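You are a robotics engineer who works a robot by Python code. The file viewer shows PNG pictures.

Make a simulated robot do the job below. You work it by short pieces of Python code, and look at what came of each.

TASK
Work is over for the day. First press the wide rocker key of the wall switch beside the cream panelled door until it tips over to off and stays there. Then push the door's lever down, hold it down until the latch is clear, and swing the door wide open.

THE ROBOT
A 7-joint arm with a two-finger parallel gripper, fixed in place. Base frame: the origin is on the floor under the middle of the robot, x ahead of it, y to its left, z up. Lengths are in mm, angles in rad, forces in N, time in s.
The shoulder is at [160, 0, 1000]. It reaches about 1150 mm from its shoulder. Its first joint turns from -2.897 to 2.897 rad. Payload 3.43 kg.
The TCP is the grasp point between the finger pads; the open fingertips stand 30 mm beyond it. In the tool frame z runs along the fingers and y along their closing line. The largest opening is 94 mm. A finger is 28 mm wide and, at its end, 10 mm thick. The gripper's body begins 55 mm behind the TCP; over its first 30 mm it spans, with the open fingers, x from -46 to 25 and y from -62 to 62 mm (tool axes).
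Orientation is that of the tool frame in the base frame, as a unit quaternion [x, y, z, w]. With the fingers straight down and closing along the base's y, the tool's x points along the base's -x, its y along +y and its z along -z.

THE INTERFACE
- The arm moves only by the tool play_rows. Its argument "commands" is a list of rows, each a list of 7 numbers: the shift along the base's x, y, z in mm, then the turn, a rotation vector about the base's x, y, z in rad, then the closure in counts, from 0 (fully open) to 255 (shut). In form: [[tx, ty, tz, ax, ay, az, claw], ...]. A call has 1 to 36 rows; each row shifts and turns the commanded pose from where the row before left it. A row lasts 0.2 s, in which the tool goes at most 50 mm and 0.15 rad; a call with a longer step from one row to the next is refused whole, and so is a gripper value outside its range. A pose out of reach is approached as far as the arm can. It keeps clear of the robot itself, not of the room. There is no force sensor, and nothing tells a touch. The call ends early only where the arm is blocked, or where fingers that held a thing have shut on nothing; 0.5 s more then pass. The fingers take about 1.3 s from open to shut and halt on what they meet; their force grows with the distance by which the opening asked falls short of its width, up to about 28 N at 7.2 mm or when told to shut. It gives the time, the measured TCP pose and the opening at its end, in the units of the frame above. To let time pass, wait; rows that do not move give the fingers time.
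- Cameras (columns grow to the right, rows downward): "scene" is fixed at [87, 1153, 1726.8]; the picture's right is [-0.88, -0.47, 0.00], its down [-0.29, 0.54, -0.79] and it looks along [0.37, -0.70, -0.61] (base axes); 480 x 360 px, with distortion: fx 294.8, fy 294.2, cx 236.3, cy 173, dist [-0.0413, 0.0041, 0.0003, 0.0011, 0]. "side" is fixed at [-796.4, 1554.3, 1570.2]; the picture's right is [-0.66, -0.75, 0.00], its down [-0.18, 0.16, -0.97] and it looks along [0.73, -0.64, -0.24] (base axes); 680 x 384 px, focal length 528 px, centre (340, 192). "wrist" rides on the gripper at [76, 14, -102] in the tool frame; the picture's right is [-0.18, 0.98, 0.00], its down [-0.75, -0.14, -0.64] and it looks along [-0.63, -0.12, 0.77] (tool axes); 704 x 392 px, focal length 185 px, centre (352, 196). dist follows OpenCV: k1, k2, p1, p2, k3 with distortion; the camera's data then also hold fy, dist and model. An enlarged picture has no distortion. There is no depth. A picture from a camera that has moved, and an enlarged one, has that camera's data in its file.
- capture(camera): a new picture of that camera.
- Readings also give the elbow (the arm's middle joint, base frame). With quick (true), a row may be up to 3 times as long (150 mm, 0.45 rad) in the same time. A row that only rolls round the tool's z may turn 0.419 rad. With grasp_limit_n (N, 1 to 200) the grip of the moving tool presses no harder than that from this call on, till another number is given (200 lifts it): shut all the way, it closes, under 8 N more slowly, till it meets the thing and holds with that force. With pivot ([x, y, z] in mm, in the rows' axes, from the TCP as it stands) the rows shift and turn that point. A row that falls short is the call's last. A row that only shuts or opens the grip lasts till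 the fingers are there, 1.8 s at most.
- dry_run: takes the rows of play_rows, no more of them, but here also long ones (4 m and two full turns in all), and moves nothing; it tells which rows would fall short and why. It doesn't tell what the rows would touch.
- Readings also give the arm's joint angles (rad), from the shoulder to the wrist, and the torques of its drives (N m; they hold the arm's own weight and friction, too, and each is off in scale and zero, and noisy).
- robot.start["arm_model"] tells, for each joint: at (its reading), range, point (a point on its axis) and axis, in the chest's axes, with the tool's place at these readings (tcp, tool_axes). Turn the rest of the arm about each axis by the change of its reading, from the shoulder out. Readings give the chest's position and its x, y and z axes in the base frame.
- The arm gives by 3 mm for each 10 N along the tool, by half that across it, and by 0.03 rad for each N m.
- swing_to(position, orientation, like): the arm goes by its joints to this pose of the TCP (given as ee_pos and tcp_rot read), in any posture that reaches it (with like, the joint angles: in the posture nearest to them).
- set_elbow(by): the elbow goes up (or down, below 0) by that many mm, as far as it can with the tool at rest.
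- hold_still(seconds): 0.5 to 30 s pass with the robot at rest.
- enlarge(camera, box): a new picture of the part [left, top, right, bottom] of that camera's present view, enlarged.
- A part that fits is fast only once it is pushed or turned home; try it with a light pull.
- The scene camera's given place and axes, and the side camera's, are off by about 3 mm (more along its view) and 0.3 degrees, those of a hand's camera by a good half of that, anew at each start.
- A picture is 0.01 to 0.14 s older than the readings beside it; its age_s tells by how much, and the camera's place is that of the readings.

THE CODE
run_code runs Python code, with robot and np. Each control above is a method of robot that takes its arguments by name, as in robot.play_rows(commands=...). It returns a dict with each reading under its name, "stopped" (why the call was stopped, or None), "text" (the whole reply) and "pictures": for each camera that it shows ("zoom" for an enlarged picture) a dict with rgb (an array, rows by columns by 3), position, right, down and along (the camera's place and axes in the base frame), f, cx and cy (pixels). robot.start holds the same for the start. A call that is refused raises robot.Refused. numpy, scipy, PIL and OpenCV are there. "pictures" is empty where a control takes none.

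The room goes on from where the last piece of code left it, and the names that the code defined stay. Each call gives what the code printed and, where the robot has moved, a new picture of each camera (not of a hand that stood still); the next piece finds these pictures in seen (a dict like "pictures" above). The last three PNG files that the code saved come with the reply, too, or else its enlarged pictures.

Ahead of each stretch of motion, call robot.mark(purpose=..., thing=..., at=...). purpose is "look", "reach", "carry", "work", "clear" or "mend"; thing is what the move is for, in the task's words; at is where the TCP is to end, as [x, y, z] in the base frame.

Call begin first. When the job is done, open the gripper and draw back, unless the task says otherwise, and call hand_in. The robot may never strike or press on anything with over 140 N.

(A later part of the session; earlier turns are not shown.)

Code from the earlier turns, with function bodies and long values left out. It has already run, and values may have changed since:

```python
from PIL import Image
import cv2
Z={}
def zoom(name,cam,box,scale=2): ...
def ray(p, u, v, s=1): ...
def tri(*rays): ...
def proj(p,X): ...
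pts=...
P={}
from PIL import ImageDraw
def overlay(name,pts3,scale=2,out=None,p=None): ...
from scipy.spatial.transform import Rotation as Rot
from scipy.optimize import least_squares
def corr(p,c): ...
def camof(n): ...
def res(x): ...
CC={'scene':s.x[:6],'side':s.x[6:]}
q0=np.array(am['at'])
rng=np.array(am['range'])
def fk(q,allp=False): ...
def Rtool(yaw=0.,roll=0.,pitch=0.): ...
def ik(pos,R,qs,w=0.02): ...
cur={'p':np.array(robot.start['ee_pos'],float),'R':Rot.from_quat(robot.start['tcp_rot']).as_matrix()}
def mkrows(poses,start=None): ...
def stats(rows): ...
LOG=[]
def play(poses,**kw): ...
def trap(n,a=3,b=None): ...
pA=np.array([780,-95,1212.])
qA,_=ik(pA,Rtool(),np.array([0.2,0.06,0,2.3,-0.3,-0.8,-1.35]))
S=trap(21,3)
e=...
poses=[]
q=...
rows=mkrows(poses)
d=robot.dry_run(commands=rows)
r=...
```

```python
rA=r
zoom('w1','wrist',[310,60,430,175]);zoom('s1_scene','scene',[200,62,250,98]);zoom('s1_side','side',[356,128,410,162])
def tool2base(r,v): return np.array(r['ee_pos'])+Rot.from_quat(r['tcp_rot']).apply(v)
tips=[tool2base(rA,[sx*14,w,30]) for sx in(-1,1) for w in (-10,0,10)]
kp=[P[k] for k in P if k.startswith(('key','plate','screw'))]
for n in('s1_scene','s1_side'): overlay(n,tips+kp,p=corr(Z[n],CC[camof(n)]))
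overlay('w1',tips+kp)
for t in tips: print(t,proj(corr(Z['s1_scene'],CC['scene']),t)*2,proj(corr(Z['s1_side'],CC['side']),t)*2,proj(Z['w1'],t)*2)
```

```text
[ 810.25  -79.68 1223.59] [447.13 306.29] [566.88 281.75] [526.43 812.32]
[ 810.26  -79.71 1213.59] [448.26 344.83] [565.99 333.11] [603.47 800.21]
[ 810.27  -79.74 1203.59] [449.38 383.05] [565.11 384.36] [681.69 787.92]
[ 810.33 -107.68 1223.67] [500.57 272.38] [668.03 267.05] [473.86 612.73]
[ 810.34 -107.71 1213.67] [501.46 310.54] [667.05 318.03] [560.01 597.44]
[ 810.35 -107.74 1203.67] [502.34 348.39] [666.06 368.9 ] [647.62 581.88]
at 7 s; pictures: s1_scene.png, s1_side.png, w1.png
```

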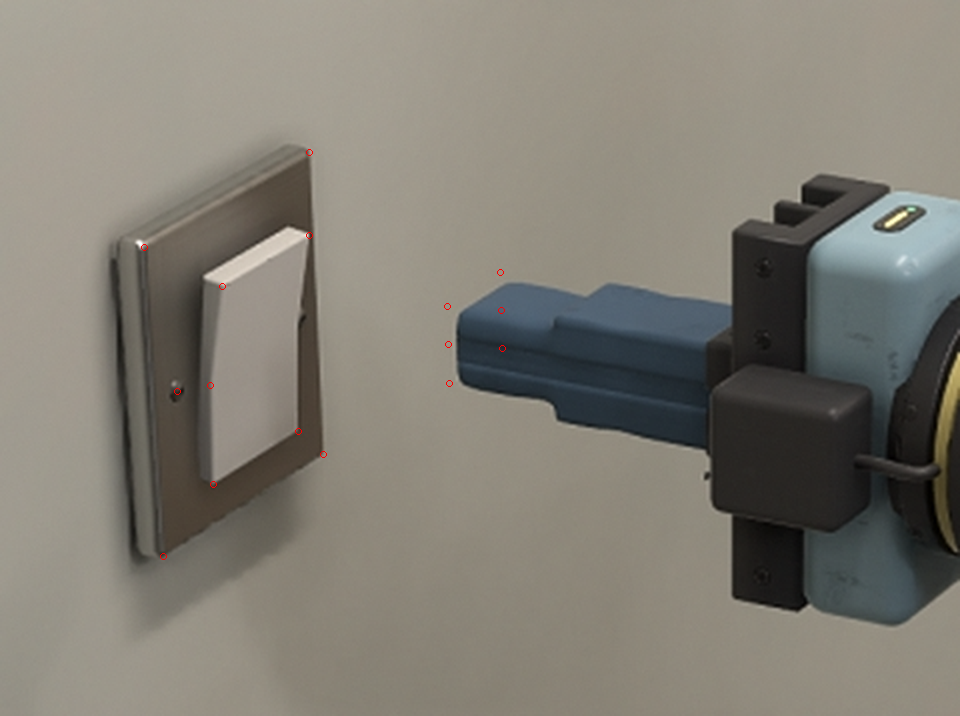

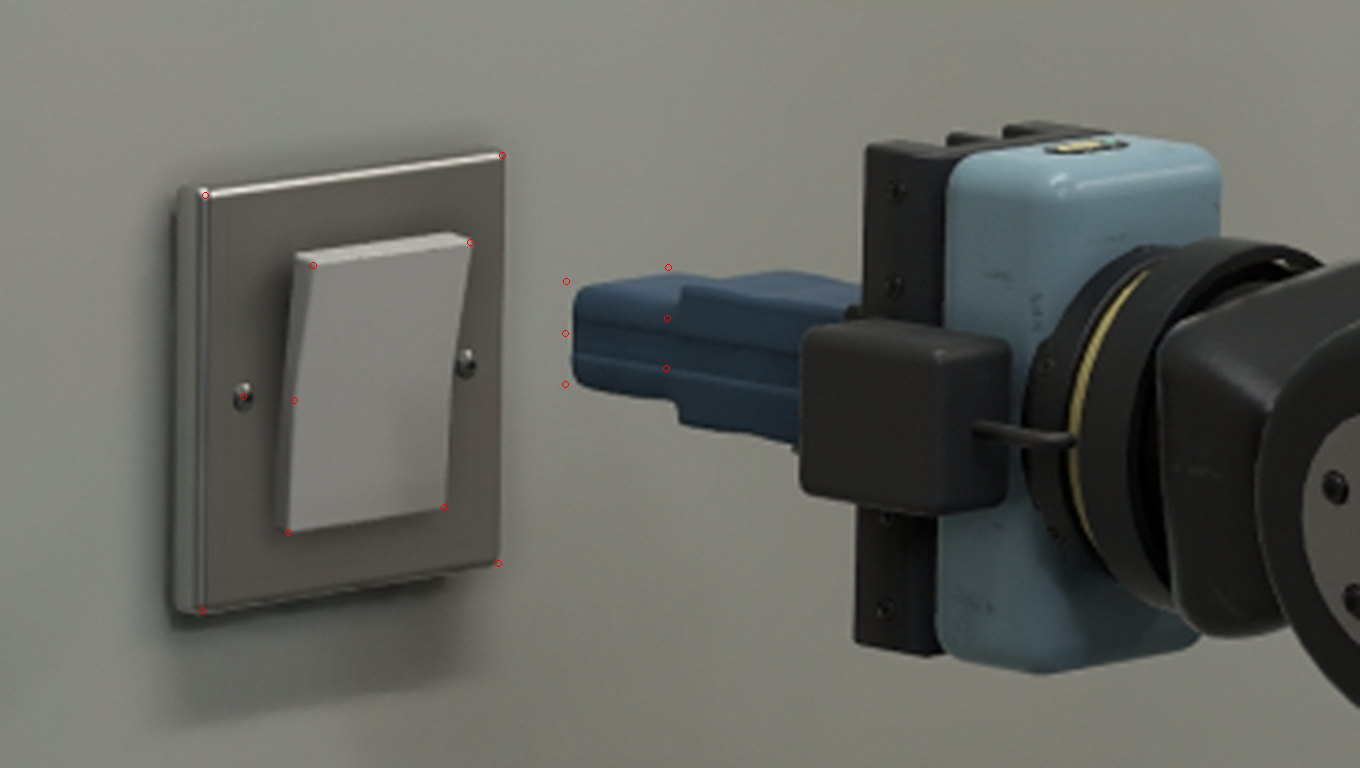

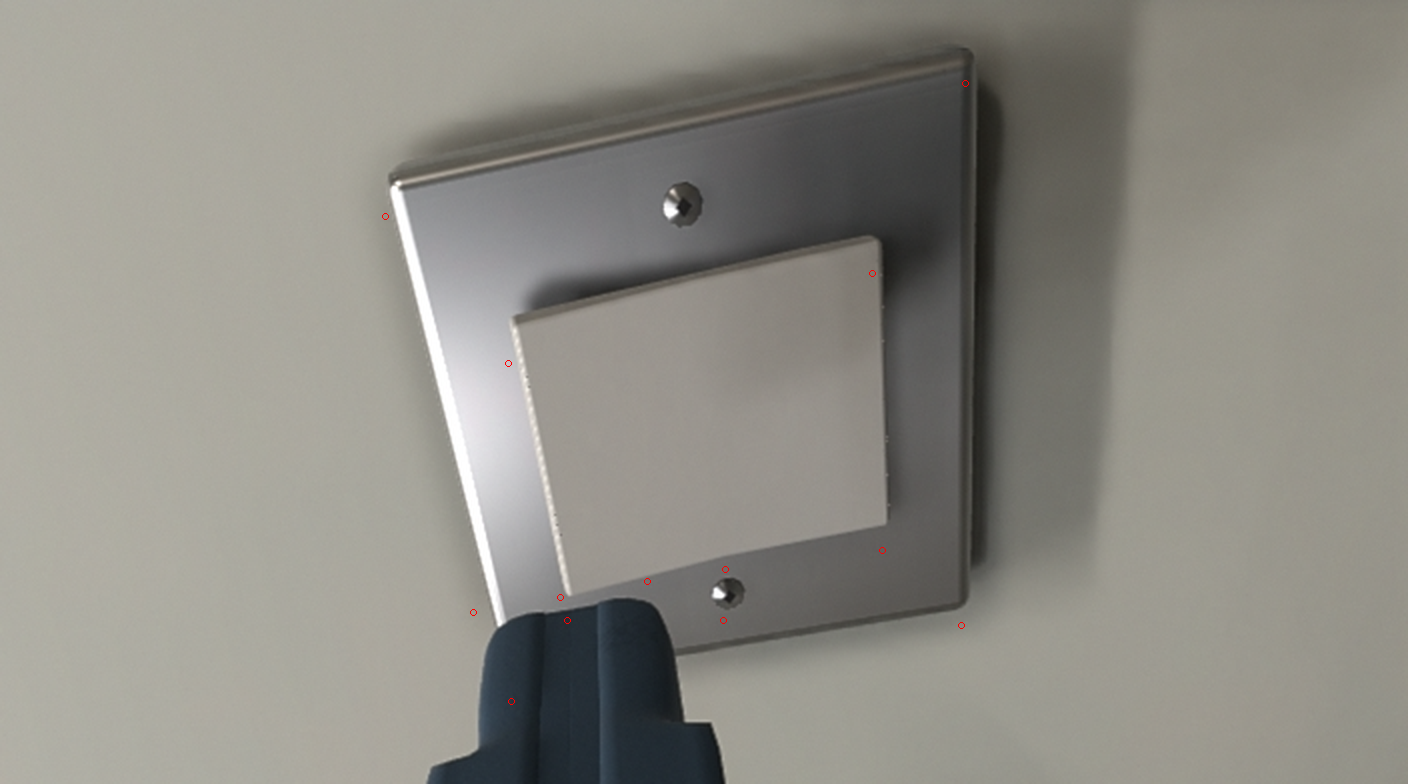

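```python
OBS=[]  # (point, image, u, v, sigma_px2x)
for k,(a,u,v,b,u2,v2) in pts.items():
    sg=6 if k.startswith('lv') else 3
    OBS+= [(k,a,u,v,sg),(k,b,u2,v2,sg)]
OBS+=[('key TL','w1',570,596,3),('key TR','w1',515,322,3),('key BL','w1',887,523,3),('key BR','w1',880,243,3),('screwL','w1',729,594,3),
      ('plate TR','w1',395,186,5),('plate BR','w1',969,58,5),('plate BL','w1',966,604,5),
      ('bp BL','w0',492,634,2),('bp BR','w0',436,641,2),('lv tip','w0',669,649,3)]
TOBS=[] # (image, reading, (sx, y), uv)
r0=robot.start
TOBS+=[('g_scene',r0,(1,-47),(610,458)),('g_scene',r0,(-1,-47),(498,437)),('g_scene',r0,(1,47),(451,602)),
       ('g_side',r0,(1,-47),(886,618)),('g_side',r0,(-1,-47),(779,605)),('g_side',r0,(1,47),(546,660)),
       ('w0',r0,(1,47),(617,244)),('w0',r0,(-1,47),(612,422)),
       ('s1_scene',rA,(-1,0),(457,349)),('s1_side',rA,(-1,0),(572,336)),('w1',rA,(1,0),(570,608))]
def camcorr(n,x):
    p=Z[n]
    if 'scene' in n: return corr(p,x[:6])
    if 'side' in n: return corr(p,x[6:12])
    B=np.array([p['right'],p['down'],p['along']]).T
    return corr(p,np.r_[B@x[12:15],B@x[15:18]])
def bundle(extra=None):
    names=sorted({o[0] for o in OBS})
    for k in names:
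        if k not in P: P[k]=tri(*[ray(Z[o[1]],o[2],o[3],2) for o in OBS if o[0]==k])[0]
    def res(x):
        r=list(x[:3]/.004)+list(x[3:6]/3)+list(x[6:9]/.004)+list(x[9:12]/3)+list(x[12:15]/.0025)+list(x[15:18]/1.7)+[(x[18]-13.5)/1,(x[19]-30)/.7]
        Q={k:x[20+3*i:23+3*i] for i,k in enumerate(names)}
        C={n:camcorr(n,x) for n in {o[1] for o in OBS}|{o[0] for o in TOBS}}
        for k,n,u,v,sg in OBS: r+=list((proj(C[n],Q[k])*2-[u,v])/sg)
        for n,rr,(sx,y),uv in TOBS: r+=list((proj(C[n],tool2base(rr,[sx*x[18],y,x[19]]))*2-uv)/4)
        r.append((Q['panel corner'][2]-Q['panel corner2'][2])/0.7)
        if extra: r+=extra(Q)
        return np.array(r)
    x0=np.r_[np.zeros(18),13.5,30,np.concatenate([P[k] for k in names])]
    s=least_squares(res,x0,x_scale='jac',loss='soft_l1')
    for i,k in enumerate(names): P[k]=s.x[20+3*i:23+3*i]
    print('cost',s.cost,len(s.fun),'cams',np.degrees(s.x[[0,1,2,6,7,8,12,13,14]]),s.x[[3,4,5,9,10,11,15,16,17,18,19]])
    return s.x[:20]
XC=bundle()
for k in P: print(k,P[k])
```

```text
cost 12.320534129051026 153 cams [-0.01 -0.3   0.1   0.03 -0.03 -0.16  0.14 -0.08 -0.01] [-2.08 -2.26  0.92 -2.15 -0.02 -0.28 -1.5  -0.87  2.15 13.64 29.41]
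key TL [ 878.33  -77.33 1220.57]
key TR [ 878.32 -121.01 1220.61]
key BL [ 884.81  -77.42 1166.57]
key BR [ 884.19 -120.3  1166.61]
key ML [ 884.4   -78.37 1192.87]
screwL [ 888.25  -68.02 1194.06]
plate TL [ 888.69  -57.48 1235.16]
plate TR [ 888.69 -139.78 1235.27]
plate BR [ 888.5  -139.93 1152.7 ]
plate BL [ 889.1   -57.93 1152.46]
lv tip [ 849.2   387.8  1016.43]
lv bend [ 844.69  328.59 1023.1 ]
lv elbow [ 850.3   274.2  1019.64]
lv rose [ 889.89  275.67 1024.88]
bp TL [ 898.64  291.21 1078.21]
bp TR [ 897.99  252.18 1079.57]
bp BL [898.57 291.59 931.11]
bp BR [898.9  251.62 930.79]
panel corner [904.89 313.44 998.07]
hinge top [ 897.9   991.41 1093.92]
hinge bot [ 900.08  991.69 1003.24]
panel corner2 [903.33 885.2  998.19]
at 7 s; pictures: none, as the robot has not moved
```

```python
robot.mark(purpose='work',thing='wide rocker key of the wall switch',at=[856.5,-99,1213])
R=Rtool()
poses=[(np.array(p,float),R,255) for p in ([792,-96.5,1212.3],[812,-98.5,1212.7],[830,-99.5,1213],[842,-99.5,1213],[849,-99.5,1213],[853.5,-99.5,1213],[856.5,-99.5,1213])]
r=play(poses);rB=r
zoom('w2','wrist',[290,70,450,200]);zoom('s2_scene','scene',[196,64,228,94]);zoom('s2_side','side',[350,130,386,160])
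```

```text
t: 8.4
ee_pos: [853.7, -98.3, 1215.0]
tcp_rot: [0.5, -0.499, 0.501, -0.5]
opening: 0.0
joint angles: [0.691, 0.232, 0.557, 2.103, -0.222, -0.728, -1.529]
joint torques: [-1.58, -20.04, 2.97, -14.4, -0.11, -1.44, -0.19]
elbow: [289.8, -78.6, 1478.8]
joints allow a turn about the tool's z of: [6.283, -1.571]
chest position: [161.2, -0.2, 998.6]
chest axes: [[1.0, 0.0002, -0.0001], [-0.0002, 1.0, 0.0], [0.0001, 0.0, 1.0]]
err pos [-2.8  1.2  2. ] rot [-0.002, -0.002, -0.0]
at 8 s; pictures: scene, wrist, side, w2.png, s2_scene.png, s2_side.png
```

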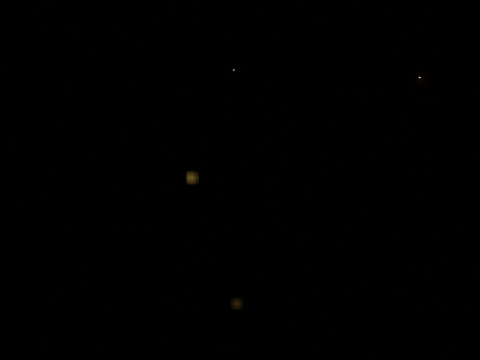

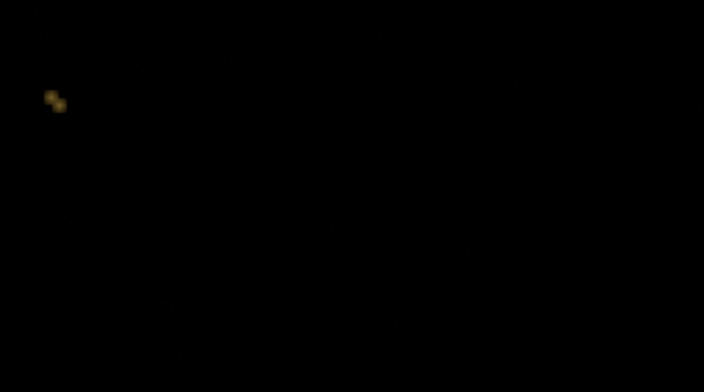

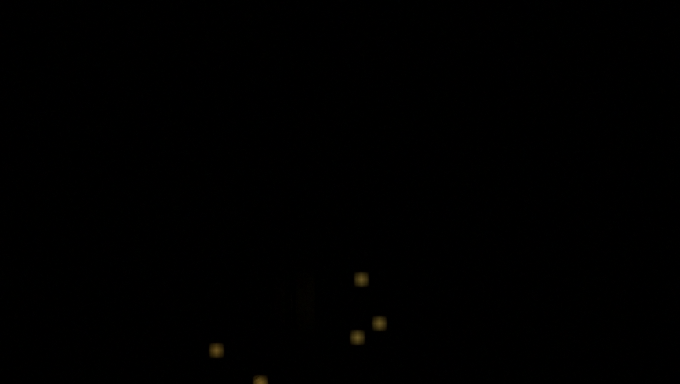

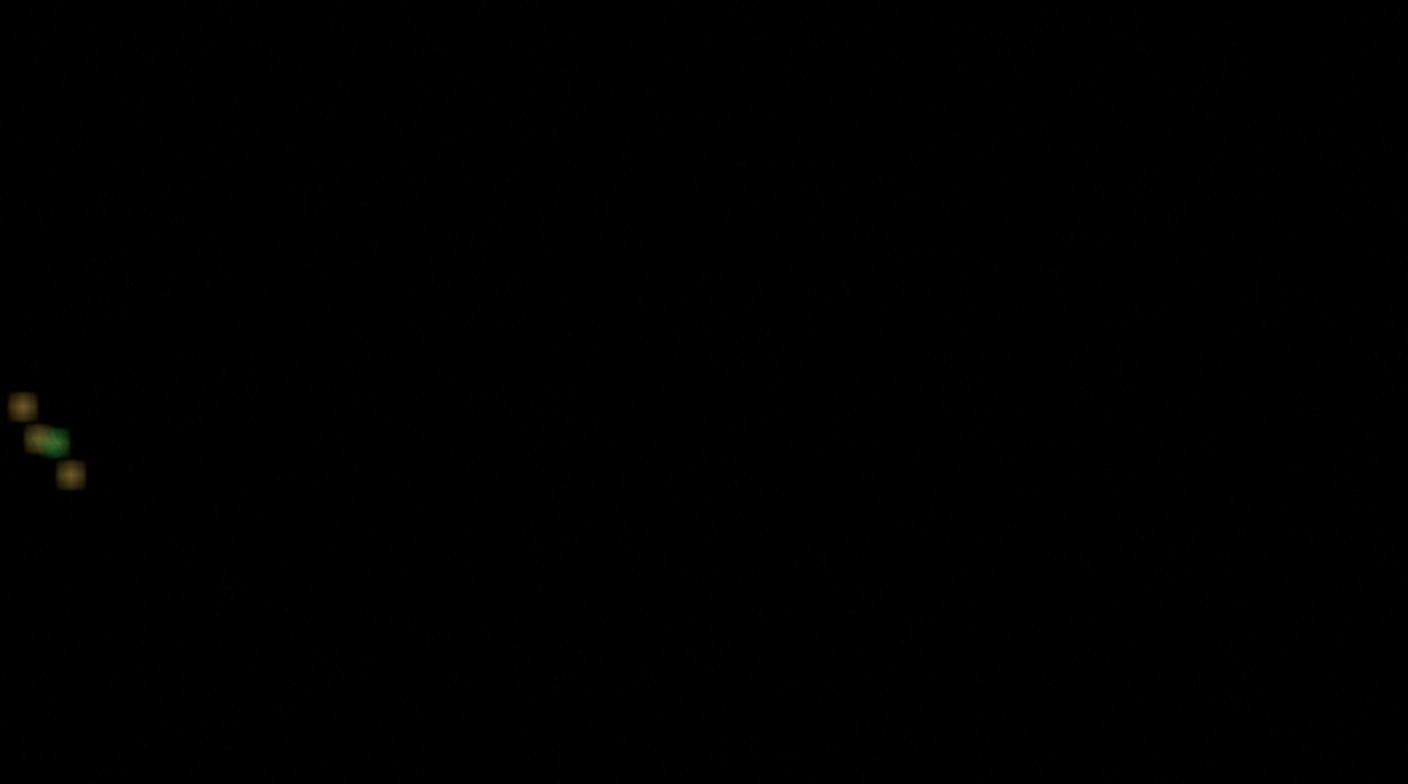

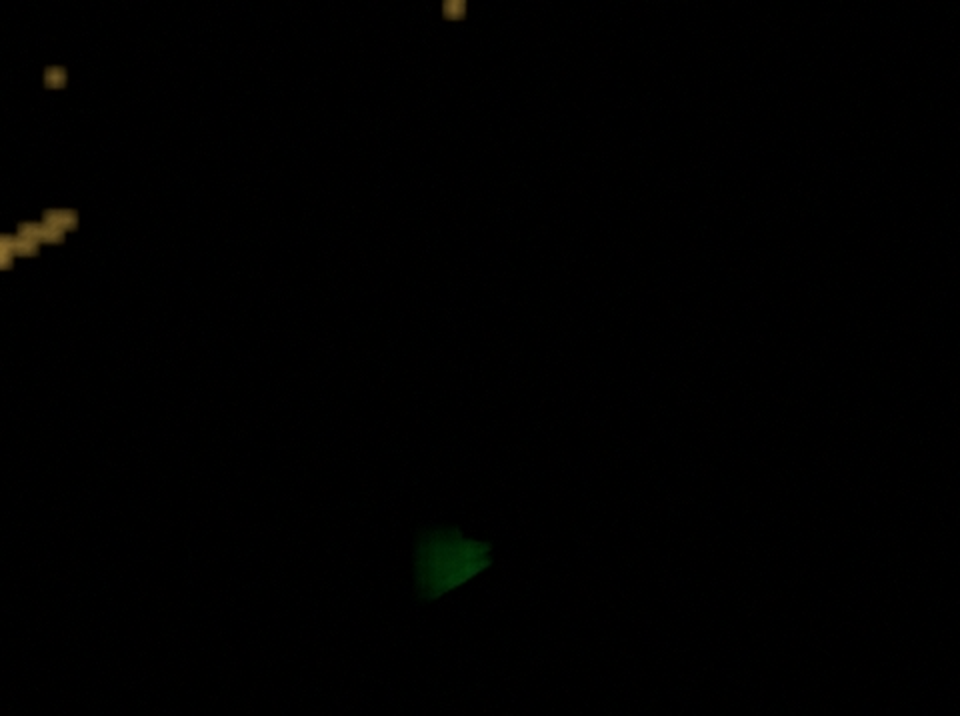

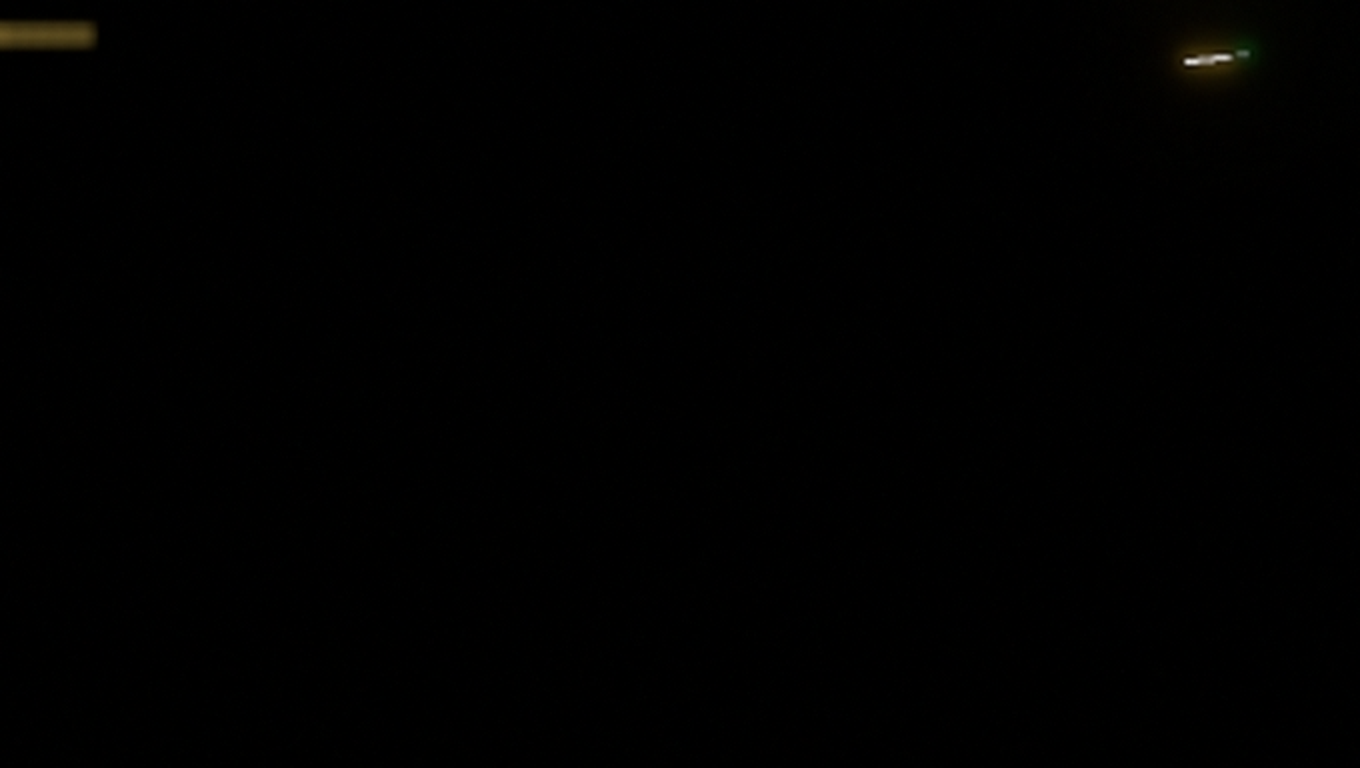

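```python
def avg(cam,n=8,box=None):
    A=[]
    for i in range(n):
        if box is None: p=robot.capture(camera=cam)['pictures'][cam]
        else: p=robot.enlarge(camera=cam,box=box)['pictures']['zoom']
        A.append(p['rgb'].astype(float))
    A=np.array(A);print(cam,A.mean(axis=(1,2,3)),np.abs(A[0]-A[-1]).mean())
    return A.mean(0),p
def show(a,name,blur=1.2,scale=2,hi=99):
    a=cv2.GaussianBlur(a,(0,0),blur) if blur else a
    lo,h=np.percentile(a,1),np.percentile(a,hi);print(name,lo,h)
    b=np.clip((a-lo)/(h-lo+1e-6),0,1)*255
    im=Image.fromarray(b.astype(np.uint8));im.resize((im.width*scale,im.height*scale),Image.LANCZOS).save(name+'.png')
for c in('scene','side','wrist'):
    a,p=avg(c,4);show(a,'d_'+c)
```

```text
scene [0.34 0.33 0.34 0.33] 0.4242939814814815
d_scene 0.11672196864431089 0.5133895875808213
side [0.39 0.39 0.39 0.39] 0.4020016339869281
d_side 0.10559420751040006 0.6179741299279741
wrist [0.32 0.34 0.36 0.34] 0.424258126546073
d_wrist 0.12241729675259776 0.5035732662670391
at 8 s; pictures: d_scene.png, d_side.png, d_wrist.png
```

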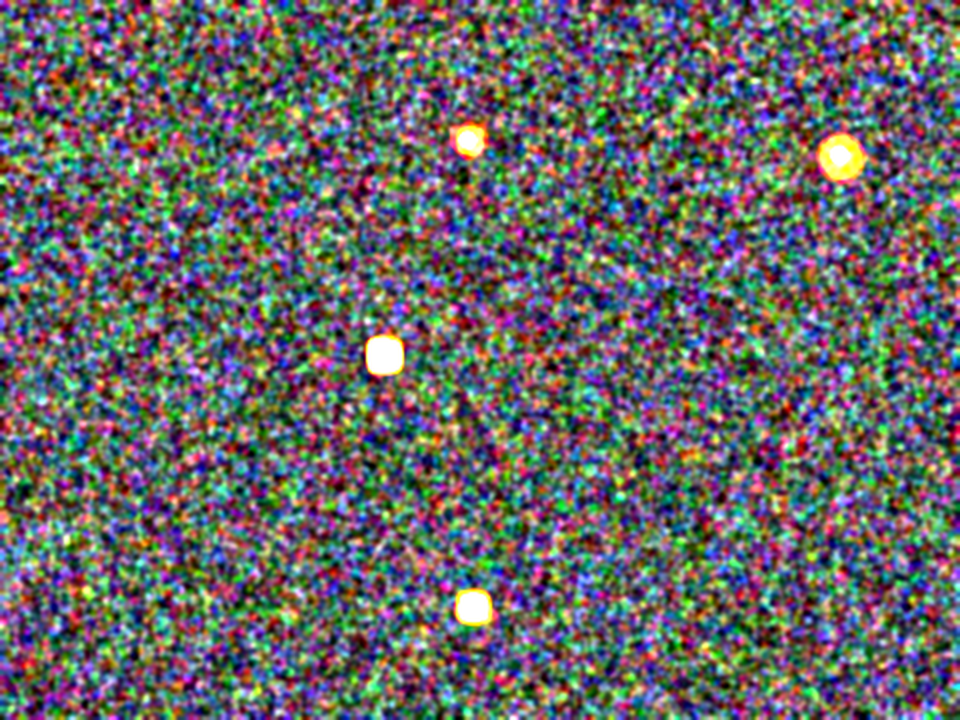

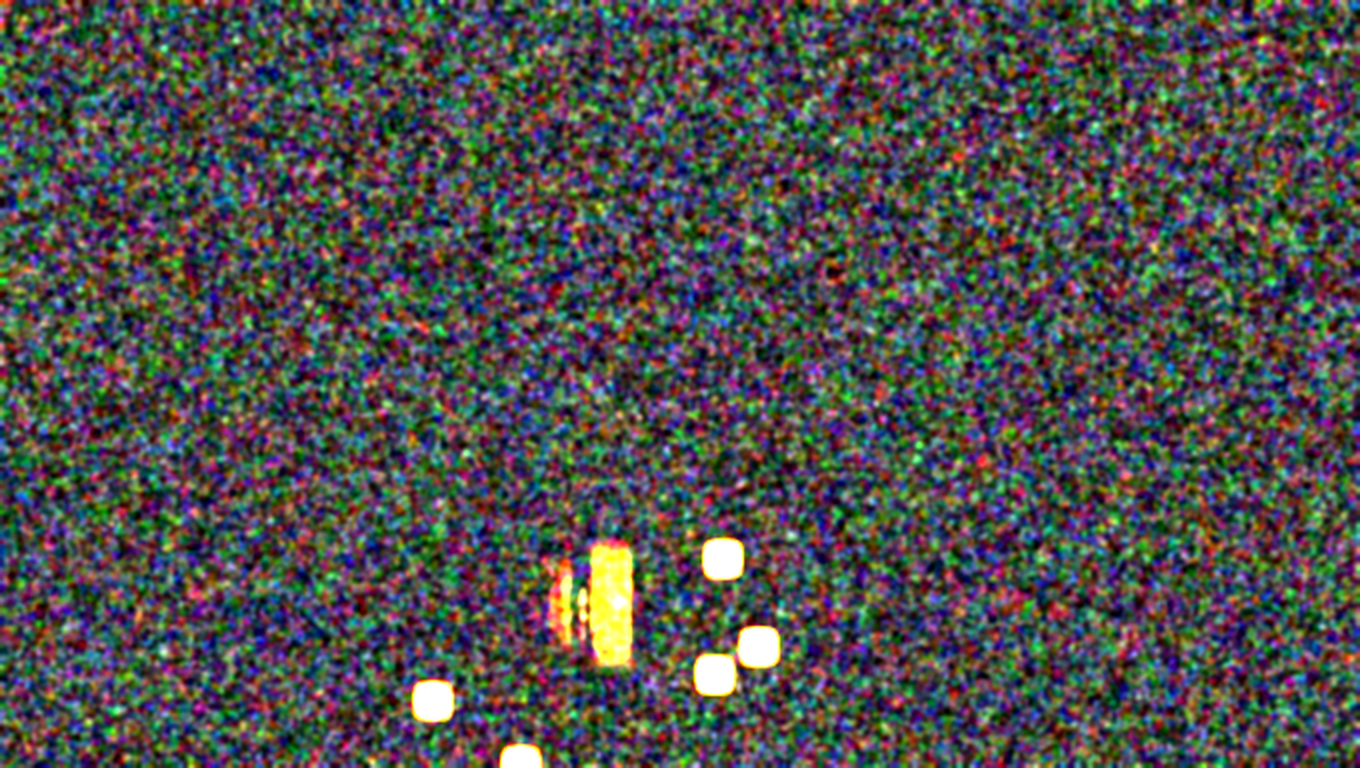

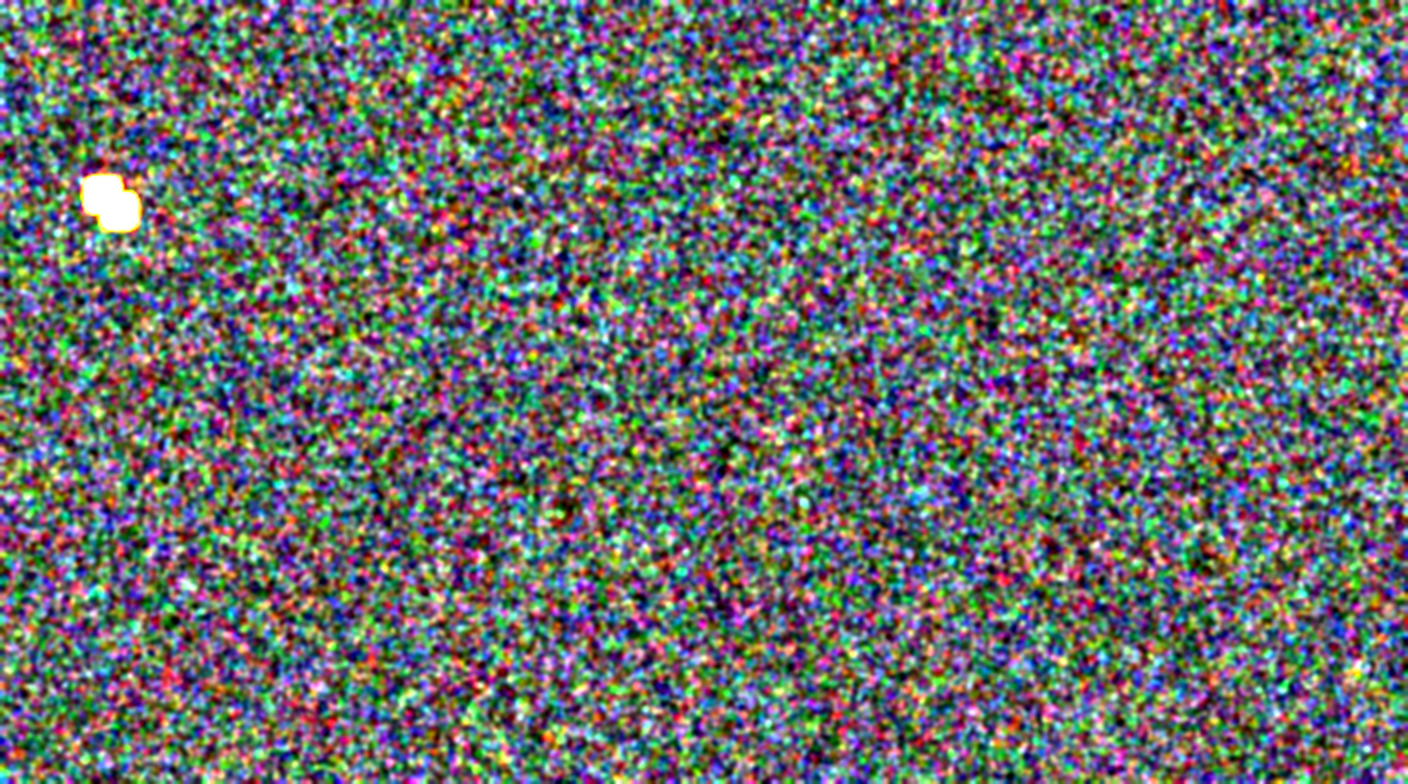

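```python
def crop(name,box,s,out,pts3=(),p=None,grid=20):
    z=Z[name];im=Image.fromarray(z['rgb'])
    # box in 2x coords
    l,t,rr,b=box
    im=im.resize((int((rr-l)*s),int((b-t)*s)),Image.BICUBIC,box=(l/2,t/2,rr/2,b/2))
    a=np.array(im).astype(float);a=255*(a/255)**0.75;im=Image.fromarray(a.astype(np.uint8))
    d=ImageDraw.Draw(im)
    for u in range((l//grid+1)*grid,rr,grid): d.line([(u-l)*s,0,(u-l)*s,6],fill=(255,255,0));d.text(((u-l)*s+2,6),str(u),fill=(255,255,0))
    for v in range((t//grid+1)*grid,b,grid): d.line([0,(v-t)*s,6,(v-t)*s],fill=(255,255,0));d.text((8,(v-t)*s-4),str(v),fill=(255,255,0))
    c=camcorr(name,XC)
    for X in pts3:
        u,v=proj(c,X)*2;u=(u-l)*s;v=(v-t)*s;d.ellipse([u-2,v-2,u+2,v+2],fill=(255,0,0))
    im.save(out+'.png')
lv=[P[k] for k in P if k.startswith(('lv','bp'))]
crop('w0',[400,600,700,730],4,'c1',lv)
crop('lv_scene',[280,250,620,610],3,'c2',lv)
crop('lv_side2',[420,250,920,530],2.5,'c3',lv)
```

```text
at 8 s; pictures: c1.png, c2.png, c3.png
```

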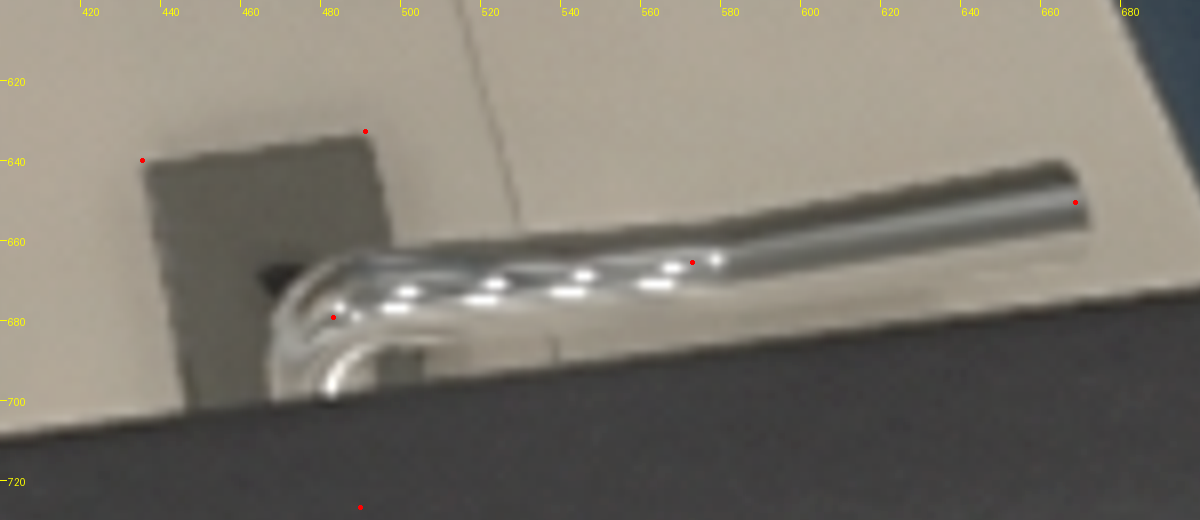

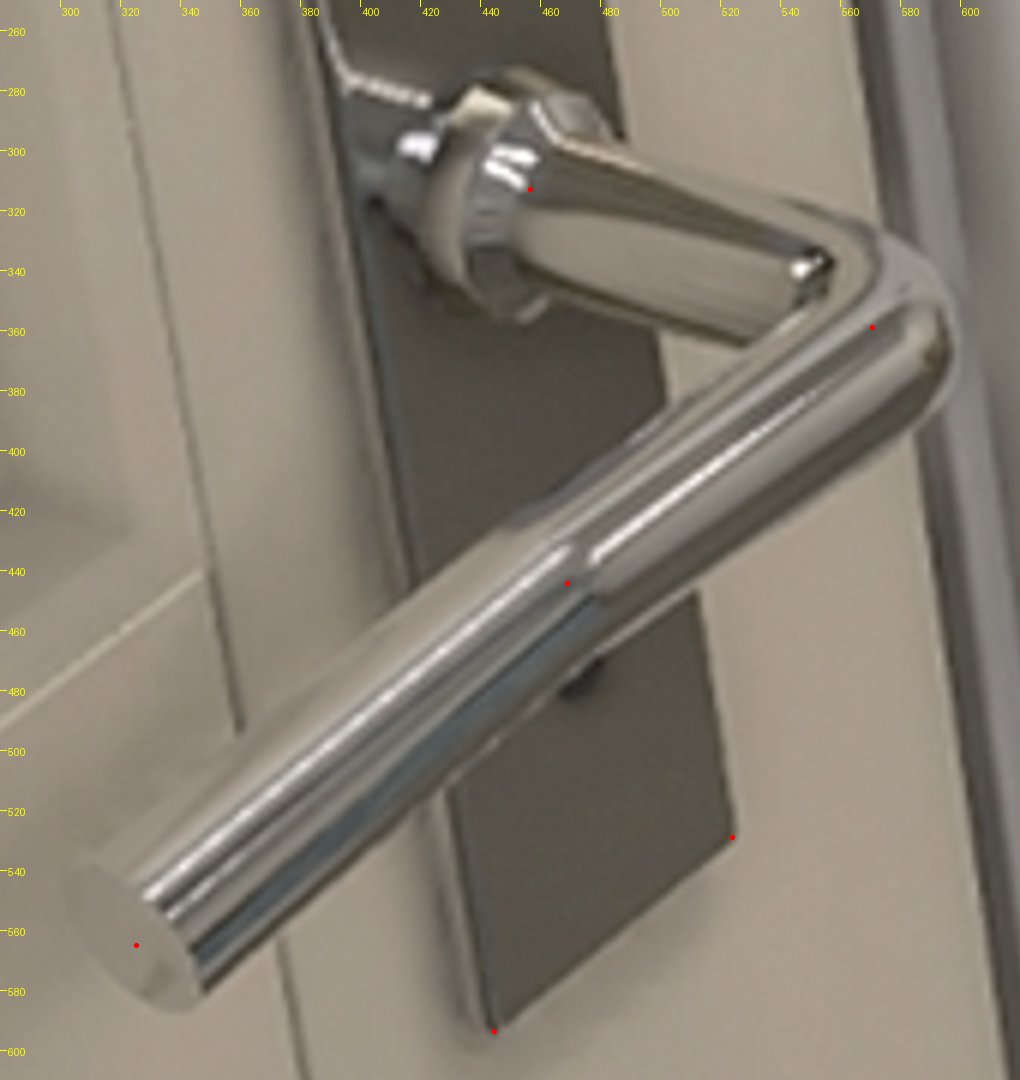

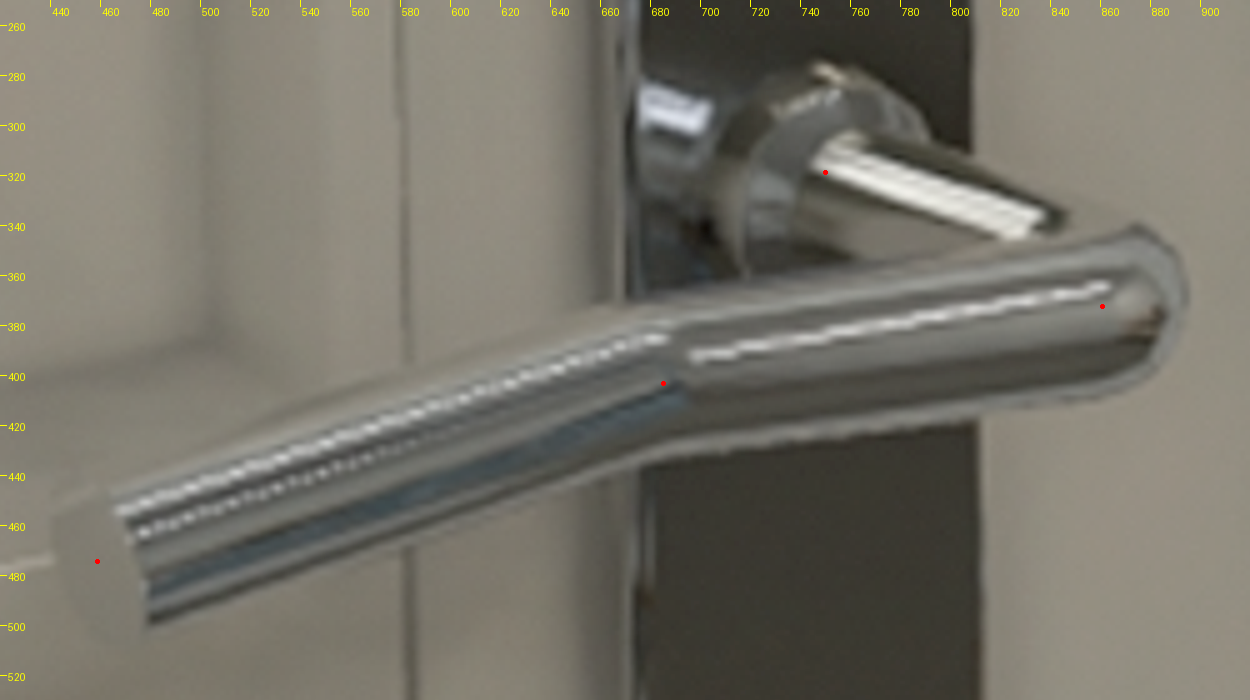

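```python
def onx(n,u,v,x,s=2):
    o,d=ray(camcorr(n,XC),u,v,s);return o+d*(x-o[0])/d[0]
# silhouette points: (segment, image, u, v)
SIL=[(0,'lv_scene',490,297),(0,'lv_scene',540,315),(0,'lv_scene',497,358),(0,'lv_scene',528,366),(0,'lv_side2',795,309),(0,'lv_side2',840,327),
(1,'lv_scene',500,385),(1,'lv_scene',455,420),(1,'lv_scene',512,447),(1,'lv_scene',570,408),(1,'lv_side2',690,367),(1,'lv_side2',860,343),(1,'lv_side2',700,432),(1,'lv_side2',850,412),(1,'w0',510,661),(1,'w0',570,656),
(2,'lv_scene',440,431),(2,'lv_scene',360,495),(2,'lv_scene',310,535),(2,'lv_scene',465,482),(2,'lv_scene',400,537),(2,'lv_scene',350,580),(2,'lv_side2',660,371),(2,'lv_side2',560,404),(2,'lv_side2',660,438),(2,'lv_side2',480,502),(2,'w0',590,653),(2,'w0',660,640),(2,'w0',660,666)]
def res(x):
    X=x[0];pv=np.array([X,x[1],x[2]]);b=np.array([X,x[3],x[4]]);t=np.array([X,x[5],x[6]])
    segs=[(pv,pv+[50,0,0]),(pv,b),(b,t)];r=[]
    for k,n,u,v in SIL:
        o,d=ray(camcorr(n,XC),u,v,2);a,c=segs[k];nn=np.cross(d,c-a);nn/=np.linalg.norm(nn)
        r.append(abs((o-a)@nn)-x[7+k])
    for n,u,v in(('lv_scene',324,562),('lv_side2',460,476),('w0',670,652)):
        o,d=ray(camcorr(n,XC),u,v,2);r+=list(np.cross(t-o,d))
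    for n,u,v in(('lv_scene',462,447),('lv_side2',677,401)):
        o,d=ray(camcorr(n,XC),u,v,2);r+=list(np.cross(b-o,d)*.4)
    r.append((x[1]-271.7)*0.5)
    return np.array(r)
s=least_squares(res,[849,272,1020,328,1023,387,1016,8,7.5,7]);print(s.x,np.abs(s.fun).max())
print('free edge',onx('lv_scene',580,360,904.5),onx('lv_side2',938,400,904.5),onx('w0',384,700,904.5),onx('w0',326,194,904.5))
print('hinge edge',onx('hg_scene',110,110,904),onx('hg_side',602,80,904),onx('w0',907,88,904))
print('lower hinge',onx('w0',990,131,898),onx('w0',1030,154,898))
print('lower panel',onx('w0',499,538,904.5),onx('w0',1268,427,904.5),onx('w0',905,161,904.5),onx('w0',418,246,904.5))
for x in(894,897,900): print(x,onx('hg_scene',210,241,x),onx('hg_side',610,158,x),onx('w0',1010,142,x))
print('architrave',onx('lv_scene',735,360,882),onx('lv_side2',1172,400,882),onx('w0',296,700,882))
# robot's mast and base from the start pictures
Z['f_scene']=robot.start['pictures']['scene'];Z['f_side']=robot.start['pictures']['side'];Z['f_w']=robot.start['pictures']['wrist']
for nm,a,b in(('head',(428,90),(508,109)),('mast top',(447,100),(525,117)),('mast knee',(398,210),(516,262)),('mast low',(445,270),(590,365))):
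    print(nm,tri(ray(camcorr('f_scene',XC),*a),ray(camcorr('f_side',XC),*b)))
```

```text
[ 847.57  270.08 1018.86  329.21 1022.28  388.6  1018.12    8.01    7.71    7.7 ] 1.445225846506081
free edge [904.5  208.05 966.88] [904.5  209.12 990.62] [904.5  209.49 976.94] [904.5  210.91  13.64]
hinge edge [ 904.   990.2 1135.9] [ 904.    989.57 1109.31] [904.   984.08  19.91]
lower hinge [898.   985.94 217.65] [898.   987.09 298.13]
lower panel [904.5  315.64 819.61] [904.5  878.65 818.  ] [904.5  881.43 244.  ] [904.5 315.3 240.7]
894 [ 894.    992.01 1096.85] [ 894.    992.92 1094.95] [894.   981.54 266.69]
897 [ 897.    991.42 1094.51] [ 897.    991.92 1094.1 ] [897.   985.8  259.88]
900 [ 900.    990.83 1092.17] [ 900.    990.93 1093.26] [900.   990.07 253.07]
architrave [882.   159.75 946.55] [882.   155.38 985.62] [882.   150.87 987.45]
head (array([ -15.16,  260.6 , 1436.27]), [1.620428177353703, 1.6204281773539624])
mast top (array([ -66.53,  259.53, 1418.65]), [1.6413495147389208, 1.6413495147389325])
mast knee (array([ -69.74,  247.49, 1006.82]), [1.2254018966304683, 1.2254018966304292])
mast low (array([-301.31,  233.41,  783.  ]), [1.8996335361585175, 1.8996335361586771])
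at 8 s; pictures: none, as the robot has not moved
```

```python
robot.mark(purpose='clear',thing='wide rocker key of the wall switch',at=[805,-92,1210])
poses=[(np.array(p,float),Rtool(),255) for p in ([843,-99.5,1213],[820,-97,1212],[805,-92,1210])]
r=play(poses);rC=r
```

```text
t: 9.5
ee_pos: [805.1, -91.5, 1211.0]
tcp_rot: [0.5, -0.499, 0.5, -0.5]
opening: 0.0
joint angles: [0.716, 0.14, 0.548, 2.222, -0.246, -0.777, -1.468]
joint torques: [-0.29, -18.25, 2.09, -12.27, -0.22, -1.43, -0.15]
elbow: [251.7, -52.3, 1488.3]
joints allow a turn about the tool's z of: [6.283, -1.571]
chest position: [161.7, -0.2, 998.5]
chest axes: [[1.0, 0.0001, -0.0006], [-0.0001, 1.0, 0.0], [0.0006, 0.0, 1.0]]
err pos [0.1 0.5 1. ] rot [-0.001, -0.001, 0.001]
at 9 s; pictures: scene, wrist, side
```

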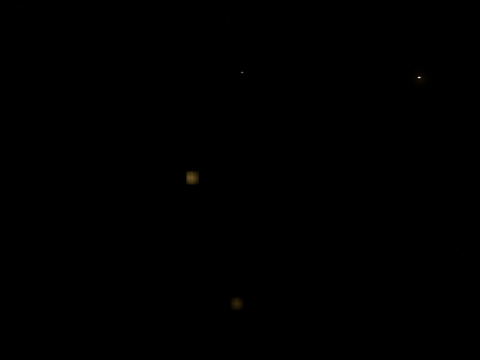

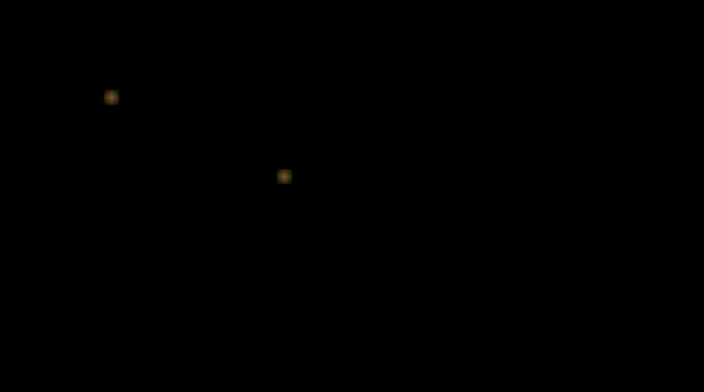

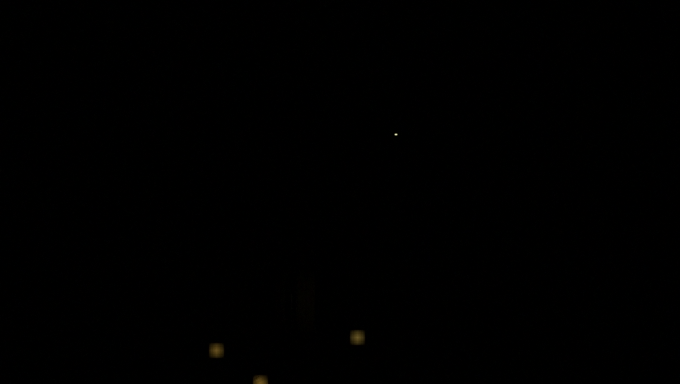

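```python
H=np.array([899.,990.5,0]);PV=np.array([847.6,271.,1019.]);G0=np.array([852.,352.,1020.]);ROLL0=-0.07
def doorpose(th,al,off=np.zeros(3),yaw0=0.):
    Rl=Rot.from_euler('x',-al).as_matrix();Rd=Rot.from_euler('z',-th).as_matrix()
    p=PV+Rl@(G0-PV)+off
    return H+Rd@(p-H),Rd@Rl@Rtool(yaw0,ROLL0)
def ikup(pos,R,qs):
    def f(q):
        p,Rt,ps=fk(q,True)
        w=ps[5]-ps[1];n=np.cross(w,[0,0,1]);n/=np.linalg.norm(n)
        return np.r_[(p-pos)/100,Rot.from_matrix(Rt@R.T).as_rotvec()*3,(q-qs)*0.005,(ps[3]-ps[1])@n/5000]
    s=least_squares(f,np.clip(qs,rng[:,0]+1e-3,rng[:,1]-1e-3),bounds=(rng[:,0],rng[:,1]))
    return s.x,np.linalg.norm(f(s.x)[:6])
q=np.array([-0.5,0.64,0.1,1.96,0.7,-1.2,-2.0])
seq=[(0,0),(0,25),(0,50),(5,50),(10,25),(15,0),(25,0),(30,0),(35,0),(40,0),(45,0),(50,0),(55,0),(60,0)]
for th,al in seq:
    p,R=doorpose(np.radians(th),np.radians(al));q,e=ikup(p,R,q);ps=fk(q,True)[2]
    print(th,al,p,q,round(e,3),ps[3].round(),ps[5].round())
poses=[(np.array([785,352,1020.]),Rtool(0,ROLL0),106)]+[(*doorpose(np.radians(th),np.radians(al)),255) for th,al in seq]
print(robot.dry_run(commands=mkrows(poses))['text'])
```

```text
0 0 [ 852.  352. 1020.] [-0.62  0.64  0.    1.95  0.7  -1.13 -1.99] 0.0 [ 430.  194. 1374.] [ 647.  352. 1020.]
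0 25 [852.   344.83 985.67] [-0.62  0.69 -0.    1.96  0.68 -1.18 -2.37] 0.0 [ 447.  204. 1356.] [647. 345. 986.]
0 50 [852.   323.83 957.59] [-0.59  0.73 -0.    1.99  0.63 -1.22 -2.76] 0.0 [ 464.  202. 1343.] [647. 324. 958.]
5 50 [794.07 330.47 957.59] [-0.68  0.7   0.    2.07  0.8  -1.31 -2.78] 0.0 [ 435.  222. 1354.] [590. 348. 958.]
10 25 [740.6  362.8  985.67] [-0.81  0.64  0.    2.09  1.03 -1.35 -2.43] 0.0 [ 390.  241. 1373.] [539. 398. 986.]
15 0 [ 688.35  385.92 1020.  ] [-0.92  0.58  0.    2.09  1.23 -1.4  -2.09] 0.0 [ 347.  247. 1393.] [ 490.  439. 1020.]
25 0 [ 586.56  431.69 1020.  ] [-1.14  0.61  0.    2.03  1.57 -1.57 -2.15] 0.0 [ 295.  289. 1385.] [ 401.  518. 1020.]
30 0 [ 539.05  461.04 1020.  ] [-1.23  0.64  0.    1.95  1.73 -1.67 -2.18] 0.0 [ 272.  312. 1375.] [ 362.  564. 1020.]
35 0 [ 494.27  494.43 1020.  ] [-1.31  0.68  0.    1.85  1.86 -1.77 -2.22] 0.0 [ 252.  336. 1359.] [ 326.  612. 1020.]
40 0 [ 452.58  531.59 1020.  ] [-1.37  0.74  0.    1.73  1.97 -1.87 -2.25] 0.0 [ 234.  361. 1339.] [ 296.  663. 1020.]
45 0 [ 414.28  572.25 1020.  ] [-1.42  0.81  0.    1.57  2.06 -1.99 -2.29] 0.0 [ 219.  387. 1312.] [ 269.  717. 1020.]
50 0 [ 379.67  616.08 1020.  ] [-1.61  0.91 -0.26  1.39  2.24 -2.01 -2.42] 0.0 [ 155.  420. 1272.] [ 248.  773. 1020.]
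55 0 [ 349.01  662.77 1020.  ] [-1.82  1.11 -0.69  1.16  2.51 -2.01 -2.69] 0.001 [  73.  453. 1192.] [ 231.  831. 1020.]
60 0 [ 322.54  711.95 1020.  ] [-1.94  1.37 -1.21  0.98  2.86 -2.01 -3.  ] 0.237 [  23.  473. 1083.] [ 214.  869. 1020.]
would fall short: row 15 (row 15: joint 5, 6, 7 at its end (1 is at the shoulder); short by 23.0 mm and 0.035 rad; no clear posture reaches the last pose from here; it does with the tool turned by [0.175, 0.105, 0.175] rad about the base axes)
at 9 s; pictures: scene, wrist, side
```

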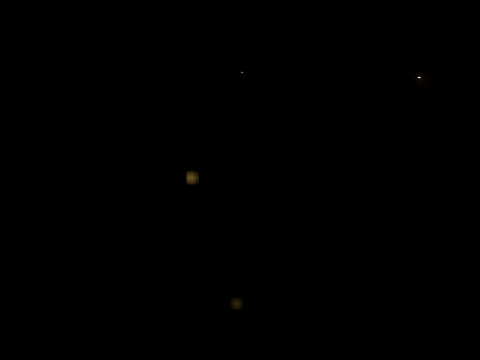

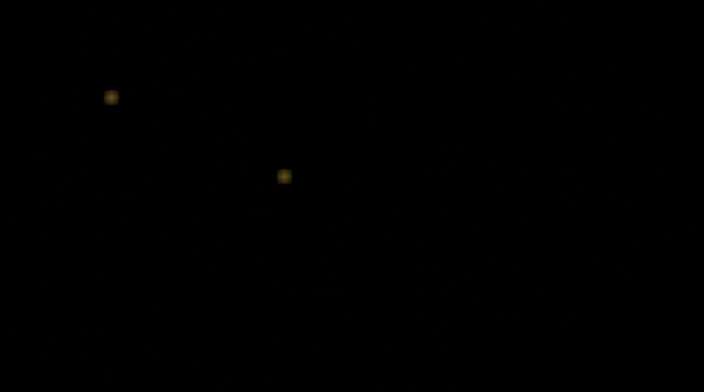

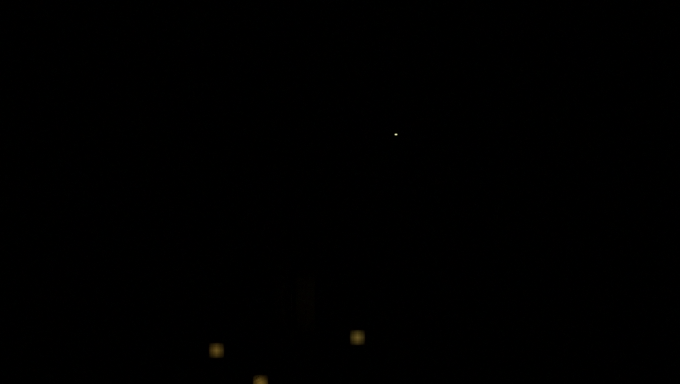

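```python
from scipy.interpolate import BSpline
def bsp(ctrl,k=3,n=600):
    ctrl=np.array(ctrl,float);m=len(ctrl);k=min(k,m-1)
    t=np.r_[np.zeros(k),np.linspace(0,1,m-k+1),np.ones(k)]
    return BSpline(t,ctrl,k)(np.linspace(0,1,n))
def resample(C,S,metric=None):
    d=np.linalg.norm(np.diff(C[:,:3],axis=0),axis=1) if metric is None else metric
    L=np.r_[0,np.cumsum(d)]
    return np.array([np.interp(S*L[-1],L,C[:,j]) for j in range(C.shape[1])]).T,L[-1]
C=bsp([cur['p'],[790,20,1160],[778,220,1065],[775,335,1022],[795,352,1020],[825,352,1020],G0])
Q,L=resample(C,trap(15,2,4));print(L);print(Q)
poses=[(p,Rtool(0,ROLL0*min(1,(i+1)/10)),max(106,255-(i+1)*25)) for i,p in enumerate(Q)]
rows=mkrows(poses);print(stats(rows))
d=robot.dry_run(commands=rows);print(d['text'])
if 'every row' in d['text']:
    robot.mark(purpose='reach',thing="door's lever",at=G0.tolist())
    rD=play(poses)
```

```text
543.8469156626513
[[ 803.65  -81.73 1205.41]
 [ 799.82  -50.93 1191.55]
 [ 795.27   -9.88 1172.89]
 [ 791.29   31.15 1154.07]
 [ 787.84   72.19 1135.15]
 [ 784.88  113.25 1116.2 ]
 [ 782.36  154.38 1097.32]
 [ 780.18  195.64 1078.7 ]
 [ 778.3   237.16 1060.64]
 [ 777.2   279.08 1043.46]
 [ 779.24  321.54 1027.86]
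 [ 801.15  349.64 1020.28]
 [ 829.34  351.9  1020.01]
 [ 846.33  352.   1020.  ]
 [ 852.    352.   1020.  ]]
(15, np.float64(45.3), np.float64(0.007))
every row is in reach
t: 12.9
ee_pos: [851.8, 351.7, 1020.3]
tcp_rot: [0.516, -0.483, 0.517, -0.483]
opening: 55.1
joint angles: [-0.119, 0.754, 0.674, 1.948, 0.588, -1.365, -2.311]
joint torques: [0.03, -36.27, 7.27, -8.69, -1.0, -1.22, -0.13]
elbow: [521.8, 70.2, 1339.0]
joints allow a turn about the tool's z of: [6.283, -4.014]
chest position: [161.8, -0.2, 998.5]
chest axes: [[1.0, 0.0, -0.0007], [0.0, 1.0, 0.0], [0.0007, 0.0, 1.0]]
err pos [-0.2 -0.3  0.3] rot [0.003, -0.001, -0.001]
at 13 s; pictures: scene, wrist, side
```

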